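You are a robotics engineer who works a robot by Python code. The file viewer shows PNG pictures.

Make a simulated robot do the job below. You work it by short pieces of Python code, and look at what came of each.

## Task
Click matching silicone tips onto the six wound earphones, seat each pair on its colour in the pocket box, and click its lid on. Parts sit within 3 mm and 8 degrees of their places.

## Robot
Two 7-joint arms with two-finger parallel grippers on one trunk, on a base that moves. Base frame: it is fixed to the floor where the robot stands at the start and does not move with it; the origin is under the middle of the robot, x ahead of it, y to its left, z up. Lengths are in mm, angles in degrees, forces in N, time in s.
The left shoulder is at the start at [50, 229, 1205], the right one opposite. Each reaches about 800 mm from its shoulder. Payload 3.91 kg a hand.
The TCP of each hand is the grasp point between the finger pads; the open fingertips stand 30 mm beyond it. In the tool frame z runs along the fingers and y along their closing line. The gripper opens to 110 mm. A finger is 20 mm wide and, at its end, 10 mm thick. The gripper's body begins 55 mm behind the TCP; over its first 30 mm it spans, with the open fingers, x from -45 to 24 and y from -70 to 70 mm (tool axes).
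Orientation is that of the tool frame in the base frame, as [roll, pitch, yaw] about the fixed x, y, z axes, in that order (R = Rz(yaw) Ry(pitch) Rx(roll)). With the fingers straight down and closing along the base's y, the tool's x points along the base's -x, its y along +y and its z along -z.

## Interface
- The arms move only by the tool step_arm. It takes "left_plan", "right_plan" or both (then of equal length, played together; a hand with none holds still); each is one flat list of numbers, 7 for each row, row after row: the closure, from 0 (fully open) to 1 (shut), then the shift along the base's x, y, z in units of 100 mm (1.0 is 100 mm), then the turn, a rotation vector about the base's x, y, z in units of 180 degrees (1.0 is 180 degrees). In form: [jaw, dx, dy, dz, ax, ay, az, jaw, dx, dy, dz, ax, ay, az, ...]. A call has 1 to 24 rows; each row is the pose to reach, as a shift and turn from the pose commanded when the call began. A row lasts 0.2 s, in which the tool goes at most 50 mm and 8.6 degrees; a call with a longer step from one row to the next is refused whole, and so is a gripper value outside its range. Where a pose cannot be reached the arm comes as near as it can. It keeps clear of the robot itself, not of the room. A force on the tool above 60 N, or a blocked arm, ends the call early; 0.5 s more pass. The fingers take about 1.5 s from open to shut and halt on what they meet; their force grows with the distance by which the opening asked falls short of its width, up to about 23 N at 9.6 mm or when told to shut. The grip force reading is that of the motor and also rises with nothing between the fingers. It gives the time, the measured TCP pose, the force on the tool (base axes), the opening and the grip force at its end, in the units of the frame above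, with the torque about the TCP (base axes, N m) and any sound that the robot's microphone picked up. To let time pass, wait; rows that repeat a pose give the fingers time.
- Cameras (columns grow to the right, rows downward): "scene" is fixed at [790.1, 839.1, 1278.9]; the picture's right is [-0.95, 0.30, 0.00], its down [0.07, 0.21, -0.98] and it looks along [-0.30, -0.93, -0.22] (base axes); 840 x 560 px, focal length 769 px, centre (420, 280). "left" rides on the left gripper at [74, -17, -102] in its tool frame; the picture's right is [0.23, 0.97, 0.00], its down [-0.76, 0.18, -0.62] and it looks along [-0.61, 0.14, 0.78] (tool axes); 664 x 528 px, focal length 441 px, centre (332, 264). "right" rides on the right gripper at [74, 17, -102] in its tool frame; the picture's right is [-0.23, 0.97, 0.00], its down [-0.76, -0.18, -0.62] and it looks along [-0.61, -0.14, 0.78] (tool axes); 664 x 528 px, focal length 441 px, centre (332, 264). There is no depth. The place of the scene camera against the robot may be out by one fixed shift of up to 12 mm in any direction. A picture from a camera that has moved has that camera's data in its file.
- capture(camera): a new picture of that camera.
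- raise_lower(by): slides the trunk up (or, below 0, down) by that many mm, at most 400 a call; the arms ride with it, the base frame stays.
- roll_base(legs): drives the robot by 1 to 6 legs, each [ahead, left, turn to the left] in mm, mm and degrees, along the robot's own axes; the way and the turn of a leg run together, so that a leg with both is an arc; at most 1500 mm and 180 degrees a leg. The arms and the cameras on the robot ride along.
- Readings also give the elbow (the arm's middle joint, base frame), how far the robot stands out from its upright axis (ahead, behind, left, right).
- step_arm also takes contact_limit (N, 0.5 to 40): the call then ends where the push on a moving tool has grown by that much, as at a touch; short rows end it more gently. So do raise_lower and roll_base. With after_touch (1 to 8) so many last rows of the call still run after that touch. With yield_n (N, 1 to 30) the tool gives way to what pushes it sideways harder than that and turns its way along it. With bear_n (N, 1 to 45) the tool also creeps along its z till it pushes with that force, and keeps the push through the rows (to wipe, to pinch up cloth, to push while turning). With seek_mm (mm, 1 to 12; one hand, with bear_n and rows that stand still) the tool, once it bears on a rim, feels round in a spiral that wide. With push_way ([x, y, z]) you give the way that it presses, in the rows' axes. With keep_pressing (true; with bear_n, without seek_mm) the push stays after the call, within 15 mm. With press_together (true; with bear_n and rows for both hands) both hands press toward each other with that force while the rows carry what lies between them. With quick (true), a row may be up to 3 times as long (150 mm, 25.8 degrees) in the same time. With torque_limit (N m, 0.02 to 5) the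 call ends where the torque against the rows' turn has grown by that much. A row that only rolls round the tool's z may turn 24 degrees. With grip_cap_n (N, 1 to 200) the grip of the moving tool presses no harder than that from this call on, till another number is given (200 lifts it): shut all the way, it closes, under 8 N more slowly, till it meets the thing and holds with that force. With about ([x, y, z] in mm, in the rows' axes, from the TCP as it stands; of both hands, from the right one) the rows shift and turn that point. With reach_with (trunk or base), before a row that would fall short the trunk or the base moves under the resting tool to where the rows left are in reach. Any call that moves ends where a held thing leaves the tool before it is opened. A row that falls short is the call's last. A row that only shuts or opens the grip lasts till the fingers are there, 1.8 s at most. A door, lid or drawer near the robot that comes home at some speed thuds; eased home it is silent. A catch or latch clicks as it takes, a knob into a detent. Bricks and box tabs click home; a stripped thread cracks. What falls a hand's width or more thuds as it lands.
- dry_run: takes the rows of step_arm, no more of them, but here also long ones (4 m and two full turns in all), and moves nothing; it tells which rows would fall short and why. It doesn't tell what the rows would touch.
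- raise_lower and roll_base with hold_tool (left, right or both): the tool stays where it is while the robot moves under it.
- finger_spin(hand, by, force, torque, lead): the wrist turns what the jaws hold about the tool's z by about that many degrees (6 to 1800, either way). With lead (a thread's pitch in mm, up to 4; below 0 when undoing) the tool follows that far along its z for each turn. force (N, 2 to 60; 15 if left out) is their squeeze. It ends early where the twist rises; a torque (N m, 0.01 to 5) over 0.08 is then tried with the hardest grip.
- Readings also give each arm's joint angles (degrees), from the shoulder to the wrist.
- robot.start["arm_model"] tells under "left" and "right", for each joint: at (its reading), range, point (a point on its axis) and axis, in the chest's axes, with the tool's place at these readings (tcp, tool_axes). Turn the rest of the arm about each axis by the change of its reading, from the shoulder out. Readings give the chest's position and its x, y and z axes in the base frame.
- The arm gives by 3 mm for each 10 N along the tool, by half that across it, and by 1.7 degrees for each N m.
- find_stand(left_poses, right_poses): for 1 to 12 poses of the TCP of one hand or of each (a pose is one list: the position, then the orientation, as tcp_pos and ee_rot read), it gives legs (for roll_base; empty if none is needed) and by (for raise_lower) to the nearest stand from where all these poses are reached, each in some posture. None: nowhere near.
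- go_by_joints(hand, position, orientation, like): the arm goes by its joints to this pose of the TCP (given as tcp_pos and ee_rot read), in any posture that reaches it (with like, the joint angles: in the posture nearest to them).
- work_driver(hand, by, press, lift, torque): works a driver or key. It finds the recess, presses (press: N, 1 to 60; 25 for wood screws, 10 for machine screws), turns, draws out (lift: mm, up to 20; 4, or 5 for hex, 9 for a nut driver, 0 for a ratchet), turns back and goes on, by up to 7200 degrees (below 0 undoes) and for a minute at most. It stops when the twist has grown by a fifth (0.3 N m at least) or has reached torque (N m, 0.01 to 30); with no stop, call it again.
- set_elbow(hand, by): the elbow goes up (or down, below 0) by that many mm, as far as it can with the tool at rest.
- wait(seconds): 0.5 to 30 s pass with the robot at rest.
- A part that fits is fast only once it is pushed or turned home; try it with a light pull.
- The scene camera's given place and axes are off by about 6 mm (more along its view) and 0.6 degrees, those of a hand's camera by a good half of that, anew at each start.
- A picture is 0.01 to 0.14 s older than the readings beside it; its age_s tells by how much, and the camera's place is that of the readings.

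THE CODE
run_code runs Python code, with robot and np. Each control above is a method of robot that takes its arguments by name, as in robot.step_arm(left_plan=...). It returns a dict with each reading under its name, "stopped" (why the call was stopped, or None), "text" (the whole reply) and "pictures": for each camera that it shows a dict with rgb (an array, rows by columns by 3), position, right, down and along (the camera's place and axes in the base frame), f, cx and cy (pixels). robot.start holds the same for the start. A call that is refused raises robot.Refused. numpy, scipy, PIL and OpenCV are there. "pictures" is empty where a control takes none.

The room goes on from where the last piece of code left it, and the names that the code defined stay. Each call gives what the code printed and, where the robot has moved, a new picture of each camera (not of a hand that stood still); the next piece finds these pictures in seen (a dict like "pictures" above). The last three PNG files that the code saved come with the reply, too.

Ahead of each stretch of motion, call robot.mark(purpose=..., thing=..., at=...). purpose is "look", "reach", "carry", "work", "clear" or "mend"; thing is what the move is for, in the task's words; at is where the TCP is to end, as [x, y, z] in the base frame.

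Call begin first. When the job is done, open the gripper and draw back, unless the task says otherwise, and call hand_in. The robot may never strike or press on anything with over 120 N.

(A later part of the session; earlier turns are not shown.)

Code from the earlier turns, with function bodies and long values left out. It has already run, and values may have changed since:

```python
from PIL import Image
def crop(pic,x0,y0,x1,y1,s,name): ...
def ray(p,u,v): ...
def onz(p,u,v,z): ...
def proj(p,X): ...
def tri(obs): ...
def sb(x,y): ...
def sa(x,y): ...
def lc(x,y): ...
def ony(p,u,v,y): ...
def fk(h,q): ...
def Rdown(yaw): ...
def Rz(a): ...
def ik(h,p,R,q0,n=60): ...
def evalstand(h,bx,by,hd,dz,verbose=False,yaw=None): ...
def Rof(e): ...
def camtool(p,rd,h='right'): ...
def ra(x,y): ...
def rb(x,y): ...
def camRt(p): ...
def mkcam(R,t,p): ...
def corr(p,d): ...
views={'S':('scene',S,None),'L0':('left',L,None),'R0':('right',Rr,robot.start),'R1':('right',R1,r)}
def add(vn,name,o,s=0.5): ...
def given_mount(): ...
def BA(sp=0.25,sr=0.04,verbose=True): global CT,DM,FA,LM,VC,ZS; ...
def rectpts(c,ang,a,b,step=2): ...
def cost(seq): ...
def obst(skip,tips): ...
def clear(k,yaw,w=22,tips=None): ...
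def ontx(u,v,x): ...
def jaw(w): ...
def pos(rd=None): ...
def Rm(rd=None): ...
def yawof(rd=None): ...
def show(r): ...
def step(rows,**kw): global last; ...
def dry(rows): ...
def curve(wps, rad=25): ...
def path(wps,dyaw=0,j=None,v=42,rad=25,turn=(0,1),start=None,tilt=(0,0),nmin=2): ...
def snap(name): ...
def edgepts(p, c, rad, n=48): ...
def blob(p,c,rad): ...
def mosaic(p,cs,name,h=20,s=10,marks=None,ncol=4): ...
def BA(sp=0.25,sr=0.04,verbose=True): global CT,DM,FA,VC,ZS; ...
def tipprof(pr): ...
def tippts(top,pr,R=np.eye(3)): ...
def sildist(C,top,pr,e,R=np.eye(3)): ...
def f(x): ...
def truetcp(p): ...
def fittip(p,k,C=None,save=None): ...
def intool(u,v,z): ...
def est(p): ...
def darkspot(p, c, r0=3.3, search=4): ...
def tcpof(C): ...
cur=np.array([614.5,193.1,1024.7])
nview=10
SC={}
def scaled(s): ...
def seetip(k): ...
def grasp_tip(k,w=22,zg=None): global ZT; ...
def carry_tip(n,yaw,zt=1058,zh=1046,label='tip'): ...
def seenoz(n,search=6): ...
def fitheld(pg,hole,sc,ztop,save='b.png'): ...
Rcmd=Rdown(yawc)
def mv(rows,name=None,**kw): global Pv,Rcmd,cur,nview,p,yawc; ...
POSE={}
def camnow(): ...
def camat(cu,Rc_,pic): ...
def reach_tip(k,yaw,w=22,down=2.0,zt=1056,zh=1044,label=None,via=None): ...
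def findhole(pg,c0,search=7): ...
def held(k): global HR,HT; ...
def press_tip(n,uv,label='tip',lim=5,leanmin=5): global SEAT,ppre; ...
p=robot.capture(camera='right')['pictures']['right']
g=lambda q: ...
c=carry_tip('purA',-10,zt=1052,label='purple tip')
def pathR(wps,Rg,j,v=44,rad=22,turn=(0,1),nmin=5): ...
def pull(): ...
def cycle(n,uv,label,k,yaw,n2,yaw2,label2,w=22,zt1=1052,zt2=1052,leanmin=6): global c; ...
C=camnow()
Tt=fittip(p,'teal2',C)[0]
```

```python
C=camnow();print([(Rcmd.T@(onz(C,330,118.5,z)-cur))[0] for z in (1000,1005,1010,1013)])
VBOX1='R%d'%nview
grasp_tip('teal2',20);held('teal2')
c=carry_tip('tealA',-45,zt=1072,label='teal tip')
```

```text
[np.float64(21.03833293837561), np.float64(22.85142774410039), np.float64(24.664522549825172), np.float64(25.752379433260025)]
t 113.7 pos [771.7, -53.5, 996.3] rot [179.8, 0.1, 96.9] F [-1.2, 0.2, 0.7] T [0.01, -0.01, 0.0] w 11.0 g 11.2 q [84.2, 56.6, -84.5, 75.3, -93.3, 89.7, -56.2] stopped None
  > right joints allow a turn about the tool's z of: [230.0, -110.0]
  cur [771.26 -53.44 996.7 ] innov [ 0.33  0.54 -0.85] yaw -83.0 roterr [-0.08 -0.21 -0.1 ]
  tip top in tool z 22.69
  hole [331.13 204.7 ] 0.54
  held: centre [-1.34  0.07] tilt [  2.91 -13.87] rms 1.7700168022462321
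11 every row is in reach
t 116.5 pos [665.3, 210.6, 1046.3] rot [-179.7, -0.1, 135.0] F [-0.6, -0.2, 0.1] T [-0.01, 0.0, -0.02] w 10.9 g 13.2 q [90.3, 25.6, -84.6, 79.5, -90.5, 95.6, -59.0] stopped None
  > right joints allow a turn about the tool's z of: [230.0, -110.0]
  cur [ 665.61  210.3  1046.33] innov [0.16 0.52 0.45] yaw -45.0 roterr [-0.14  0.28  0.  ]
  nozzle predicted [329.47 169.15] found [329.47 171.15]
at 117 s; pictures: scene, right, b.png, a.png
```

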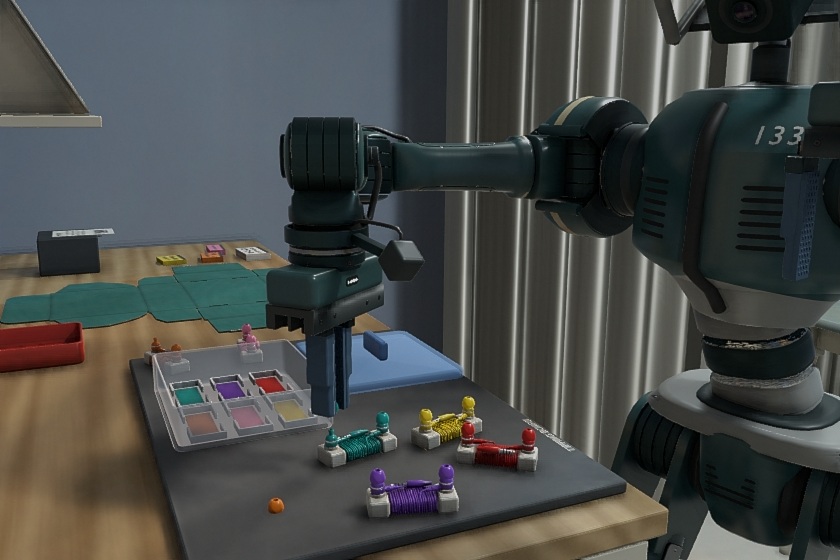

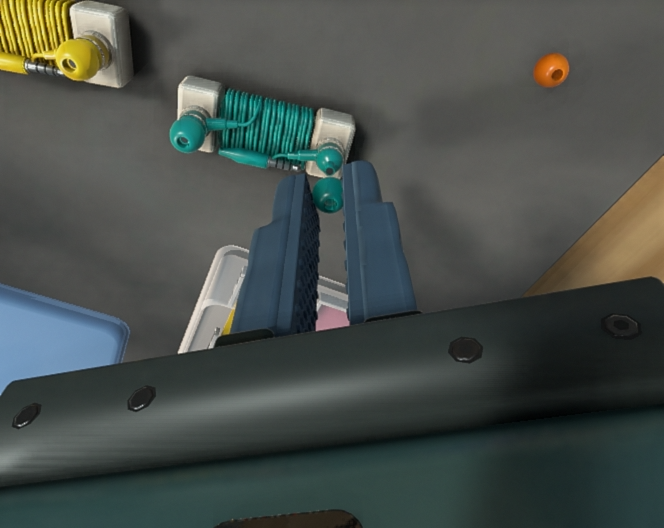

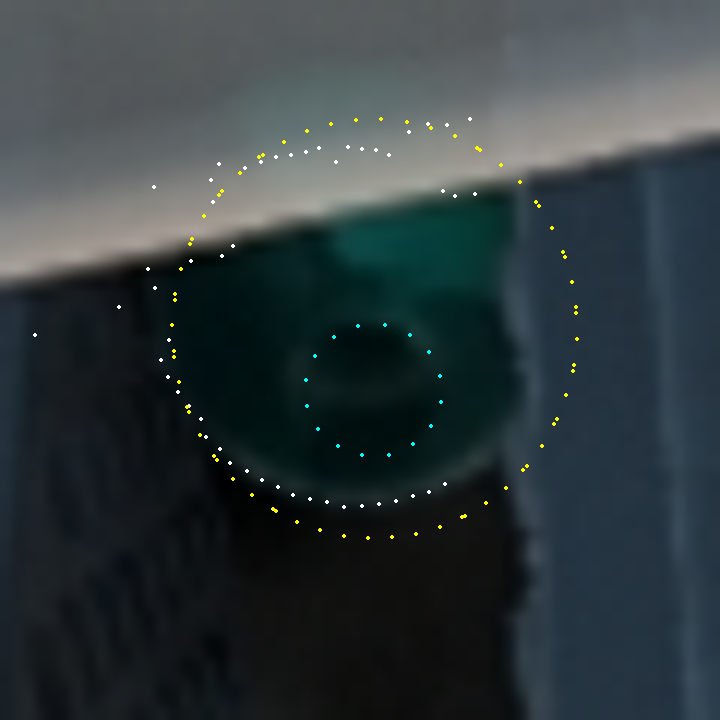

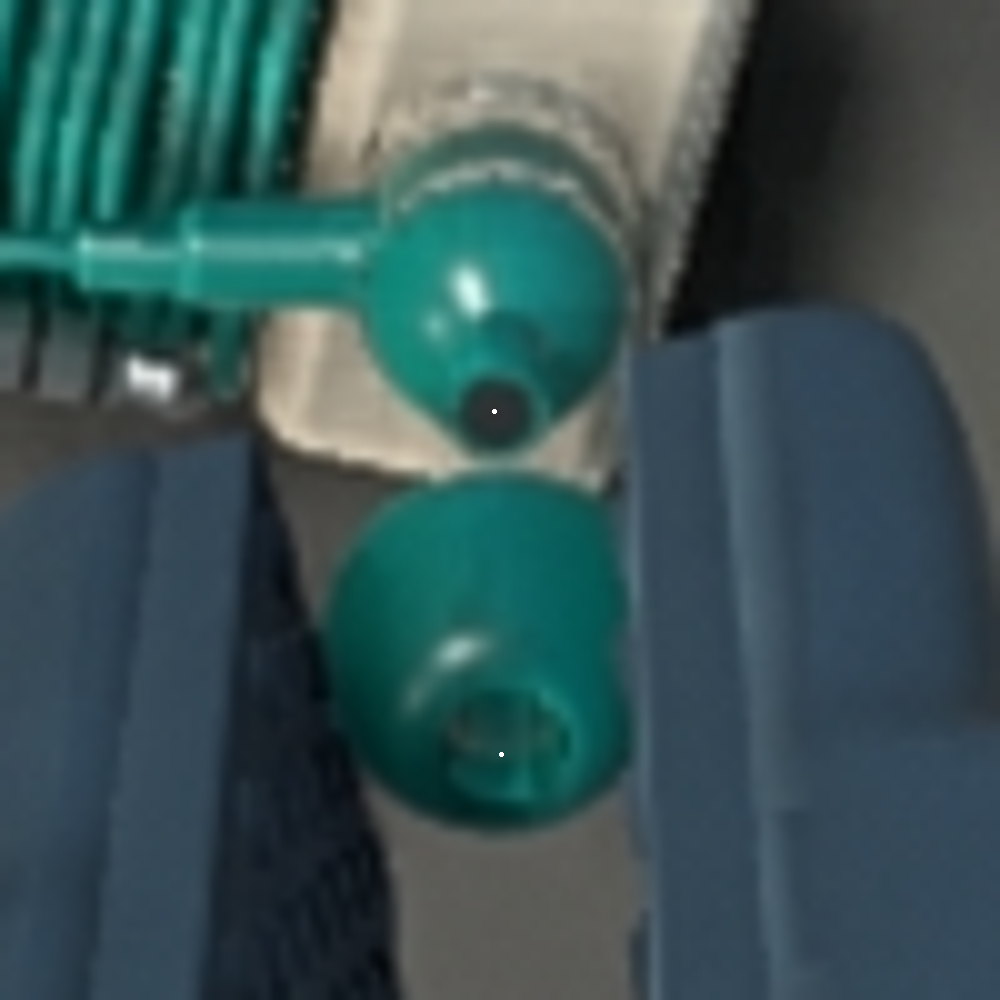

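```python
HT,HR=fitheld(p,(330.8,204.4),SC['teal2'],ZT)
if np.degrees(np.arccos(-HR[2,2]))<8 and abs(HT[0])<1.5:
    cycle('tealA',c,'teal tip onto teal earphone','or2',-45,'orA',-64,'orange tip',zt1=1052,zt2=1064,leanmin=8)
```

```text
held: centre [ 0.63 -0.07] tilt [3.49 2.49] rms 0.2580278515122245
  nozzle [665.93 209.21 996.63] was [665.49 209.92 996.63]
  seat [ 666.41  208.81 1022.04] shift [  0.81  -1.5  -24.29] lean 4.3
t 117.4 pos [667.0, 207.9, 1031.3] rot [-179.7, -0.1, 135.0] F [0.3, -0.3, -0.2] T [0.02, 0.02, -0.01] w 10.9 g 14.0 q [88.9, 26.0, -85.2, 79.7, -91.5, 94.3, -59.2] stopped None
  > right joints allow a turn about the tool's z of: [230.0, -110.0]
  cur [ 666.62  208.5  1031.03] innov [ 0.47 -0.69 -0.02] yaw -45.0 roterr [-0.14  0.28  0.  ]
t 119.3 pos [665.7, 210.3, 1025.0] rot [179.9, -0.2, 135.0] F [0.3, 1.0, 0.7] T [-0.03, 0.02, 0.01] w 10.8 g 13.3 q [88.3, 26.2, -85.4, 80.1, -92.0, 93.4, -59.0] stopped stopped in row 7 (right hand): the force on the tool changed by as much as was asked; the commanded pose now lies on the row's line, as far along as the tool got
  > right joints allow a turn about the tool's z of: [230.0, -110.0]
  > heard: snap
  > stopped in row 7 (right hand): the force on the tool changed by as much as was asked; the commanded pose now lies on the row's line, as far along as the tool got
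  cur [ 666.25  208.84 1025.14] innov [-0.85  0.79  7.53] yaw -45.0 roterr [ 0.21  0.07 -0.  ]
  above seat by 3.11
t 119.8 pos [666.8, 207.8, 1026.9] rot [179.9, -0.3, 135.0] F [-0.8, -0.4, -0.7] T [0.02, -0.01, 0.01] w 10.8 g 14.0 q [88.5, 26.3, -85.3, 80.1, -91.9, 93.6, -59.1] stopped None
  > right joints allow a turn about the tool's z of: [230.0, -110.0]
  cur [ 666.48  208.57 1027.18] innov [ 0.7  -0.81 -0.32] yaw -45.0 roterr [ 0.28  0.14 -0.  ]
  earbud slid by px 0.0 (free: about -3)
t 120.5 pos [666.8, 208.8, 1026.2] rot [179.8, -0.2, 135.0] F [0.0, 0.1, -0.2] T [-0.01, 0.0, -0.02] w 21.8 g 0.1 q [88.3, 26.2, -85.4, 80.1, -92.1, 93.4, -59.1] stopped None
  > right joints allow a turn about the tool's z of: [230.0, -110.0]
  cur [ 666.63  208.62 1025.19] innov [0.54 0.18 1.41] yaw -45.0 roterr [ 0.28  0.   -0.  ]
5 every row is in reach
t 121.9 pos [723.0, 281.5, 1044.2] rot [-180.0, -0.3, 135.0] F [-0.5, 1.0, 0.4] T [0.02, -0.03, 0.03] w 21.8 g 0.0 q [91.3, 5.6, -85.5, 43.2, -92.3, 94.1, -75.3] stopped None
  > right joints allow a turn about the tool's z of: [240.0, -90.0]
  cur [ 723.66  281.   1043.91] innov [-1.35  0.49 -0.21] yaw -45.0 roterr [ 0.21  0.21 -0.  ]
or2 at [724.43 280.42 974.13] moved [ 0.22 -0.38] scale 1.008 rms 0.19
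t 123.9 pos [724.9, 279.4, 996.3] rot [179.8, -0.2, 135.0] F [0.5, 0.5, 0.6] T [0.02, 0.01, 0.01] w 11.3 g 12.9 q [87.1, 6.0, -87.0, 43.6, -93.9, 89.7, -75.3] stopped None
  > right joints allow a turn about the tool's z of: [250.0, -90.0]
  cur [724.46 280.08 996.79] innov [ 0.06 -0.92 -0.55] yaw -45.0 roterr [ 0.28  0.   -0.  ]
  tip top in tool z 22.66
  hole [329.13 202.26] 0.57
  held: centre [ 0.8  -0.11] tilt [ 0.6  -4.27] rms 0.2200511017522504
14 every row is in reach
t 127.2 pos [816.2, -133.8, 1045.6] rot [179.9, 0.1, 116.2] F [0.0, 0.5, -1.5] T [-0.01, -0.04, -0.01] w 11.3 g 12.6 q [90.2, 55.8, -83.4, 56.7, -93.7, 95.7, -93.4] stopped None
  > right joints allow a turn about the tool's z of: [260.0, -70.0]
  cur [ 815.68 -133.33 1045.63] innov [ 0.58 -1.14 -0.45] yaw -64.0 roterr [-0.05 -0.13  0.2 ]
  nozzle predicted [329.56 166.87] found [328.96 166.87]
at 127 s; pictures: scene, right, c.png, b.png, a.png
```

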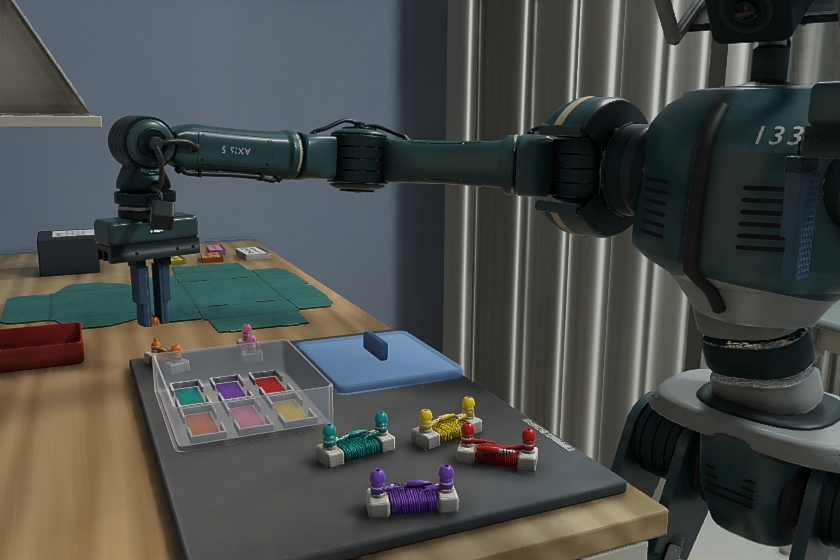

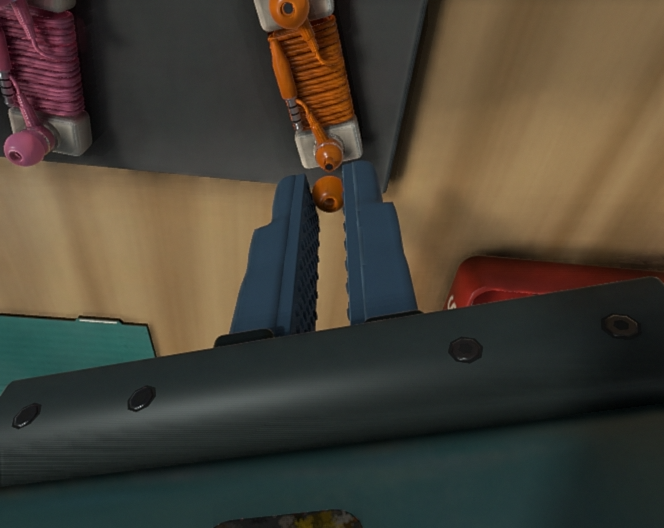

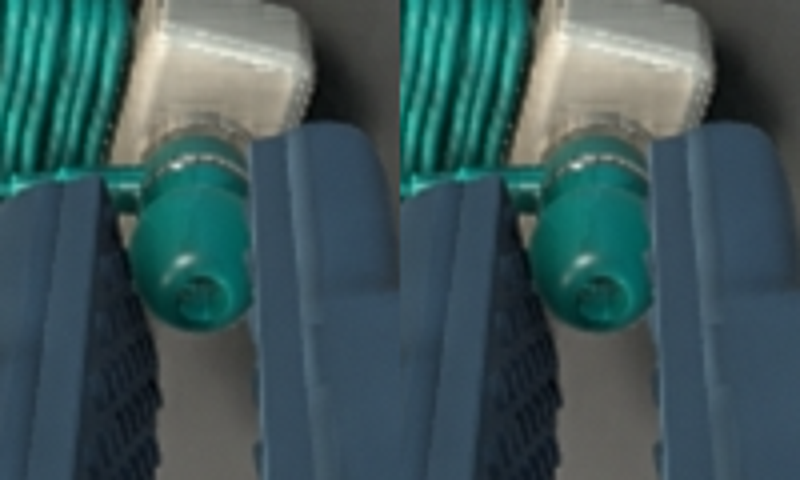

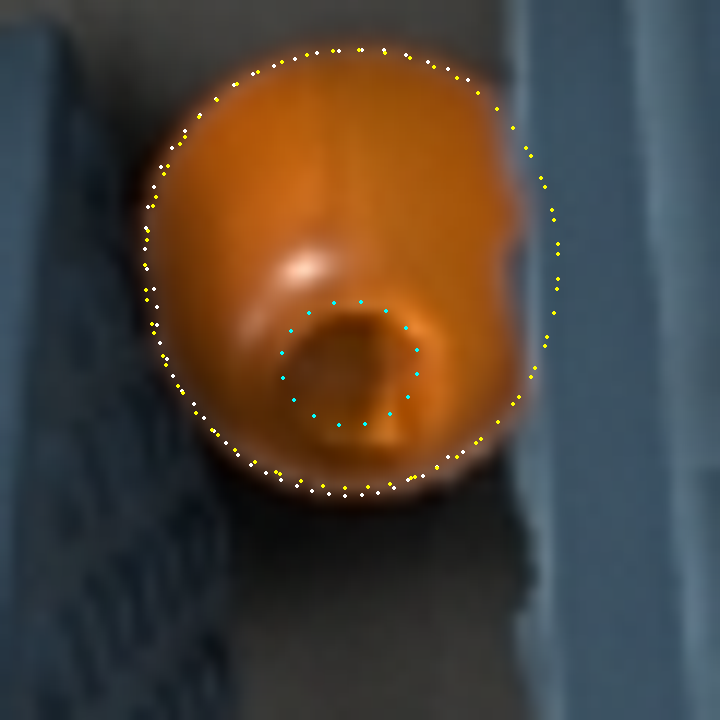

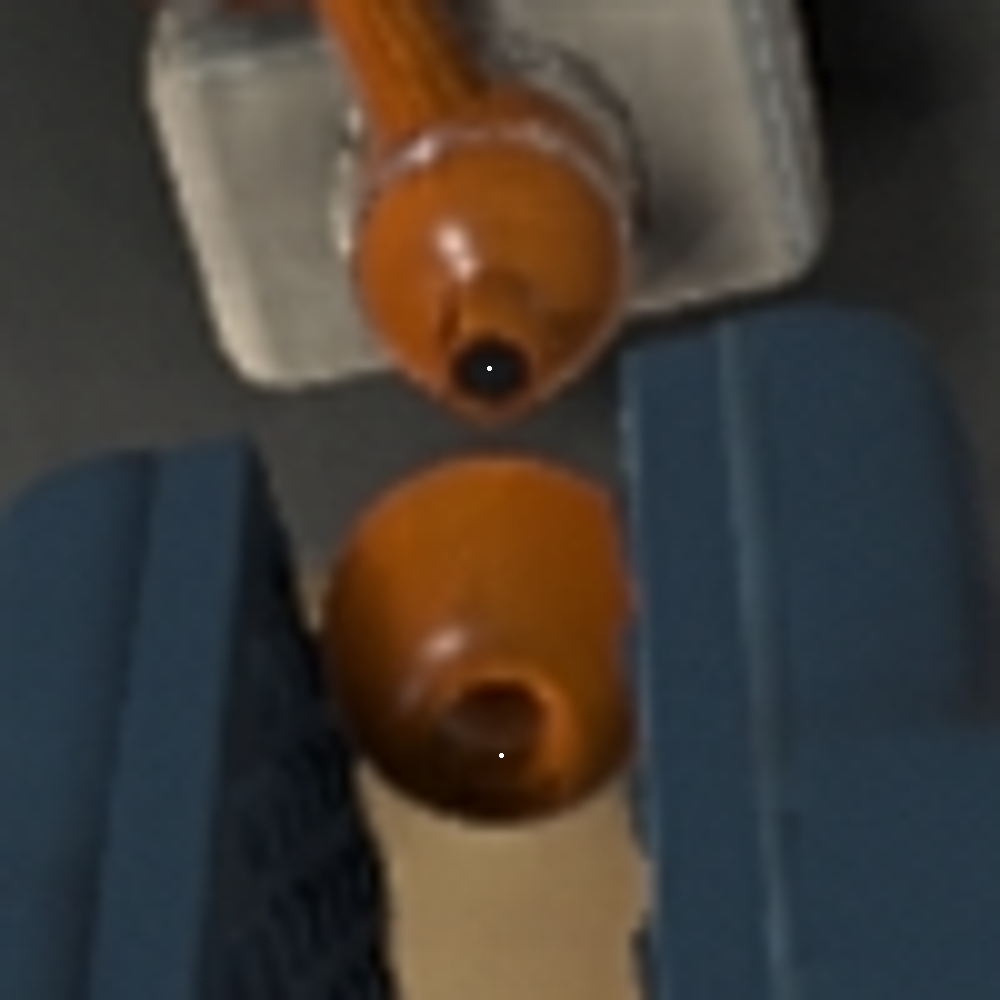

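```python
sc=robot.capture(camera='scene')['pictures']['scene']
crop(sc,305,395,415,475,12,'a.png');crop(sc,355,390,545,525,7,'b.png')
ims=[]
for vn,(c_,pic,rd) in views.items():
    if rd is not None and vn[0]=='R' and 'heard: snap' in rd['text']: ims.append(pic['rgb'][150:220,305:355]);print(vn,rd['right_tcp_pos'])
W=np.vstack([np.hstack(ims[:6]),np.hstack(ims[6:]+[ims[0]*0]*(12-len(ims)))]);Image.fromarray(W).resize((W.shape[1]*6,W.shape[0]*6),Image.BICUBIC).save('c.png')
```

```text
R8 [615.2, 193.2, 1022.4]
R16 [706.6, -98.4, 1021.5]
R24 [703.3, -153.1, 1023.2]
R31 [550.3, 239.7, 1022.7]
R38 [648.5, 304.6, 1022.8]
R45 [573.4, 199.5, 1022.1]
R52 [596.2, 313.1, 1022.3]
R59 [501.9, 266.2, 1023.6]
R66 [524.0, 178.1, 1021.5]
R73 [792.7, -84.3, 1023.2]
R80 [665.7, 210.3, 1025.0]
at 127 s; pictures: a.png, b.png, c.png
```

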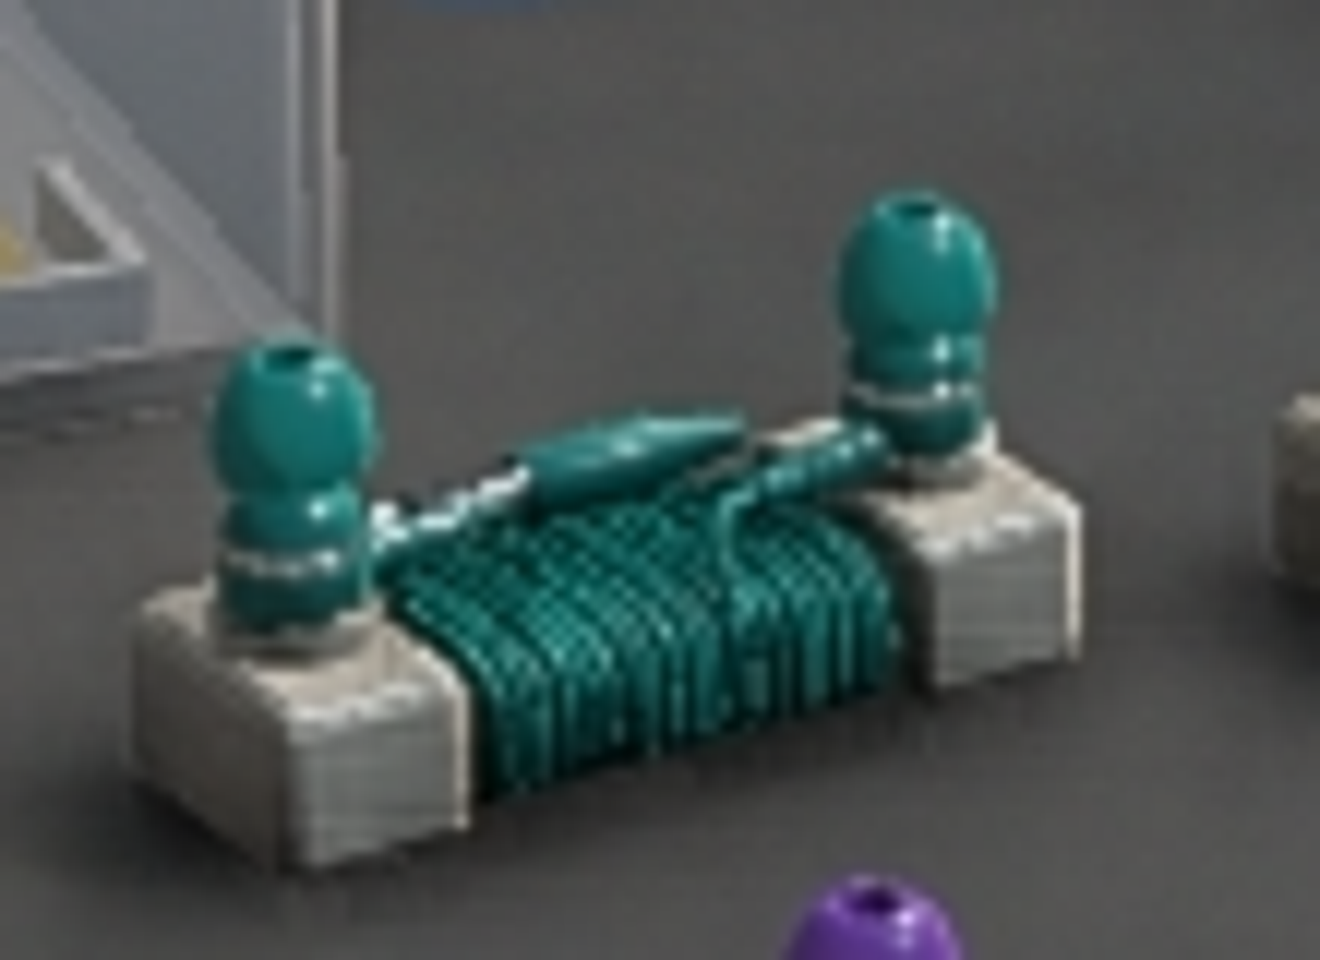

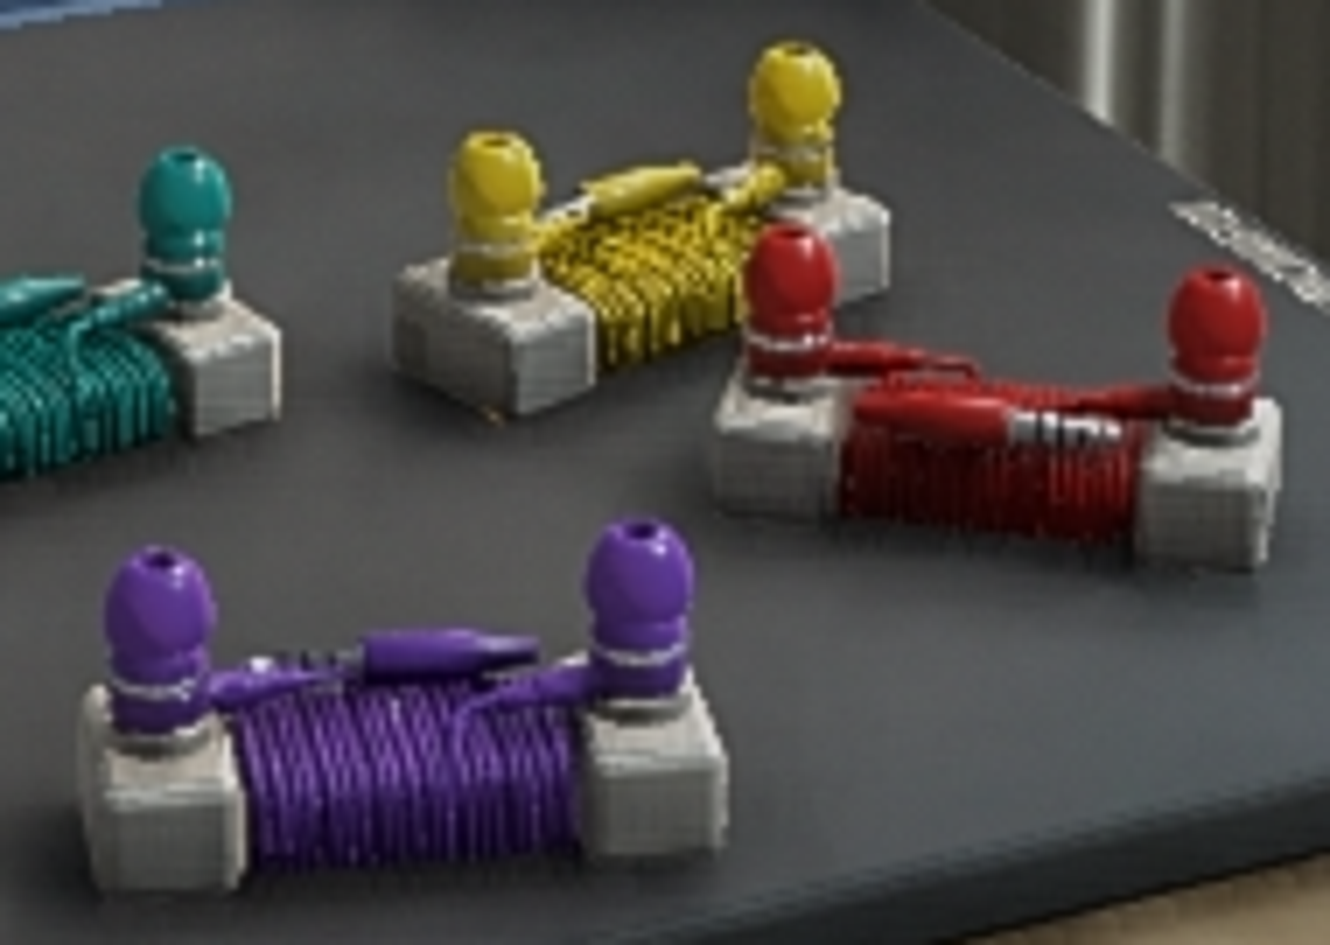

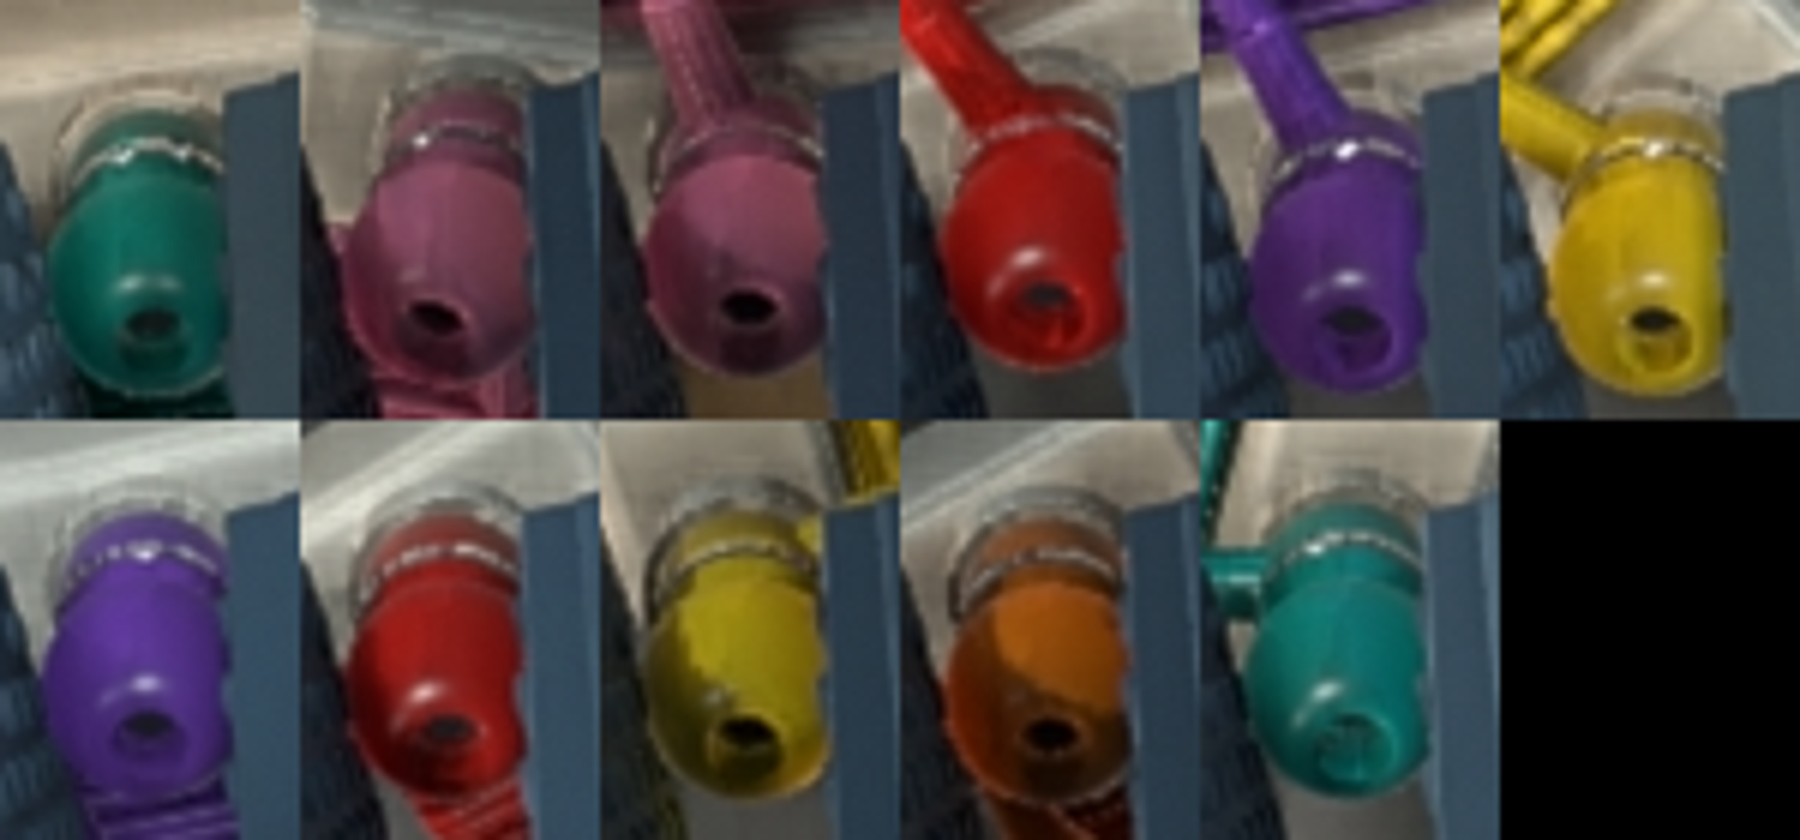

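```python
HT,HR=fitheld(p,(330.2,203.4),SC['or2'],ZT,'b.png') if False else fitheld(views['R%d'%(nview-1)][1],(330.2,203.4),SC['or2'],ZT)
ok=press_tip('orA',c,'orange tip onto orange earphone',lim=6.5,leanmin=8);print(ok)
if ok: pull()
```

```text
held: centre [ 0.83 -0.1 ] tilt [2.81 0.55] rms 0.1574631461335057
  nozzle [ 814.97 -132.43  996.63] was [ 815.19 -132.38  993.82]
  seat [ 815.42 -133.13 1021.99] shift [ -0.26   0.2  -23.64] lean 2.9
t 128.2 pos [815.1, -131.9, 1031.1] rot [179.9, 0.1, 116.2] F [-0.4, 0.0, 0.3] T [-0.01, 0.01, 0.02] w 11.3 g 13.1 q [88.5, 56.1, -83.6, 57.3, -93.6, 93.9, -93.1] stopped None
  > right joints allow a turn about the tool's z of: [260.0, -80.0]
  cur [ 815.28 -132.55 1031.  ] innov [-0.3   1.22  0.02] yaw -64.0 roterr [-0.05 -0.13  0.2 ]
t 130.6 pos [815.9, -132.7, 1023.3] rot [179.9, 0.1, 116.2] F [0.4, -0.5, 1.2] T [-0.01, -0.02, -0.02] w 11.3 g 13.2 q [87.6, 56.1, -83.6, 57.3, -93.6, 93.0, -93.1] stopped stopped in row 10 (right hand): the force on the tool changed by as much as was asked; the commanded pose now lies on the row's line, as far along as the tool got
  > right joints allow a turn about the tool's z of: [260.0, -80.0]
  > heard: snap
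  > stopped in row 10 (right hand): the force on the tool changed by as much as was asked; the commanded pose now lies on the row's line, as far along as the tool got
  cur [ 815.48 -132.65 1023.12] innov [ 0.44 -0.22  5.53] yaw -64.0 roterr [-0.05 -0.13  0.2 ]
  above seat by 1.13
True
t 131.2 pos [815.1, -131.4, 1026.2] rot [179.9, 0.1, 116.3] F [-0.5, 0.8, -1.2] T [0.02, -0.04, 0.01] w 11.3 g 13.3 q [87.8, 56.1, -83.5, 57.4, -93.6, 93.3, -93.0] stopped None
  > right joints allow a turn about the tool's z of: [260.0, -80.0]
  cur [ 815.31 -132.54 1025.59] innov [-0.49  0.35  0.53] yaw -64.0 roterr [-0.05 -0.13  0.3 ]
  earbud slid by px 0.0 (free: about -3)
at 131 s; pictures: scene, right, b.png, c.png
```

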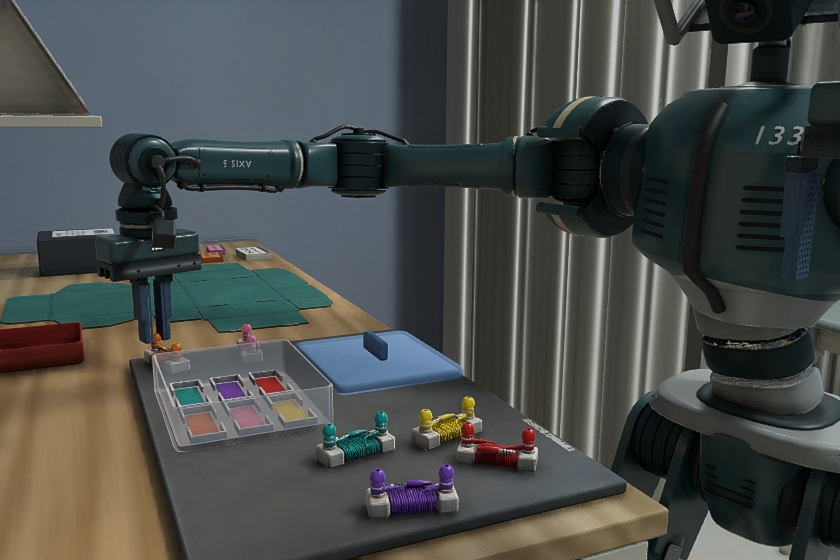

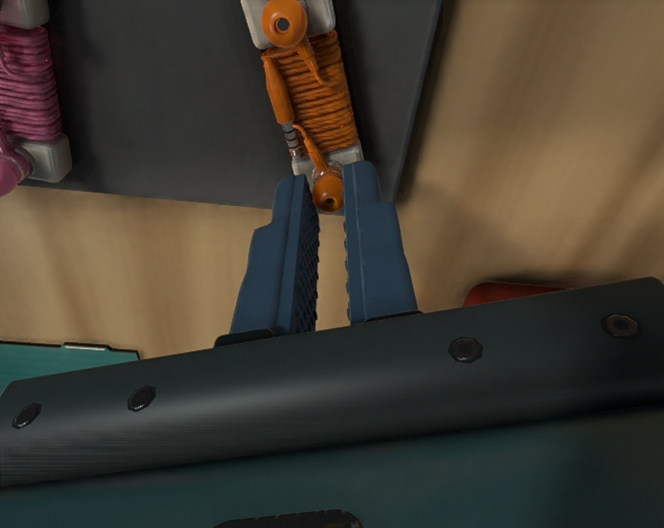

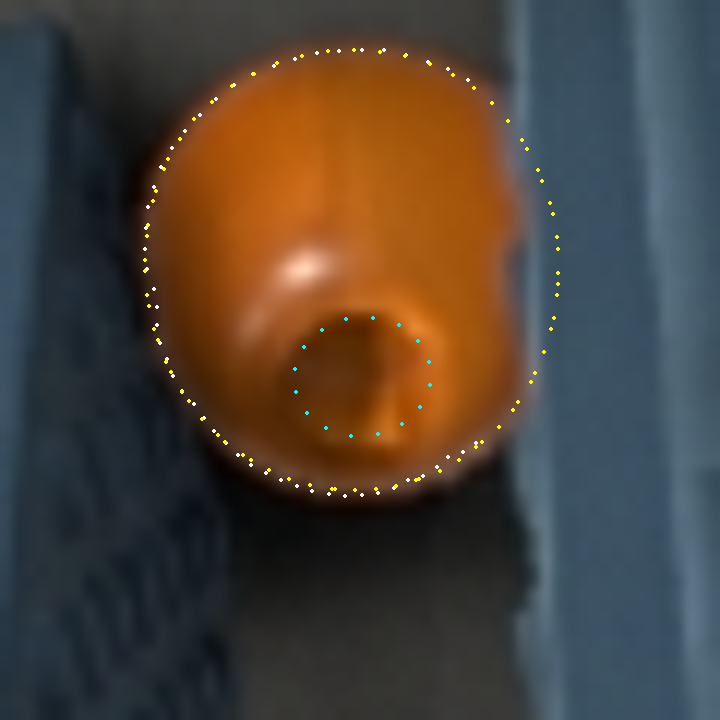

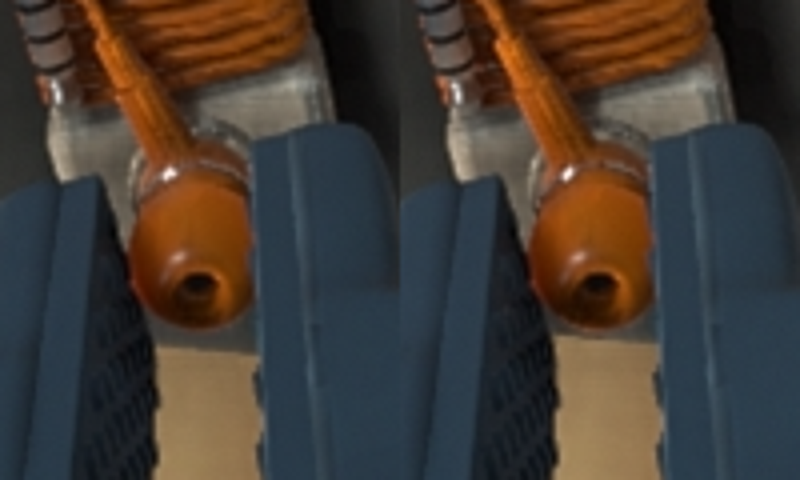

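```python
for vn,(cu,Rc_) in POSE.items():
    if cu[2]>1040: print(vn,cu,round(np.degrees(np.arctan2(-Rc_[1,0],-Rc_[0,0]))))
print(VBOX1)
crop(views['R20'][1],400,0,664,320,4,'a.png');crop(views[VBOX1][1],0,0,500,200,3,'b.png');crop(views['R12'][1],0,40,350,390,3.5,'c.png')
```

```text
R20 [ 616.79   78.85 1043.16] -83
R22 [ 703.39 -153.1  1045.94] -83
R27 [ 578.98   82.34 1043.49] -70
R29 [ 549.75  239.7  1046.37] -40
R34 [ 616.7   262.36 1044.59] -20
R36 [ 649.76  304.61 1046.18] -10
R41 [ 688.09  301.99 1044.1 ] -8
R43 [ 574.98  199.57 1045.67] -8
R48 [ 492.53   82.15 1043.68] -8
R50 [ 596.04  313.49 1046.35] -8
R55 [ 559.34  314.99 1044.41] -8
R57 [ 502.71  268.1  1046.51] -50
R62 [ 505.13  303.04 1043.78] -88
R64 [ 524.08  179.65 1045.55] -72
R69 [ 476.95  198.25 1044.27] -68
R71 [ 791.33  -84.03 1045.04] -80
R76 [ 771.08  -54.09 1043.68] -83
R78 [ 665.61  210.3  1046.33] -45
R83 [ 723.66  281.   1043.91] -45
R85 [ 815.68 -133.33 1045.63] -64
R76
at 131 s; pictures: a.png, b.png, c.png
```

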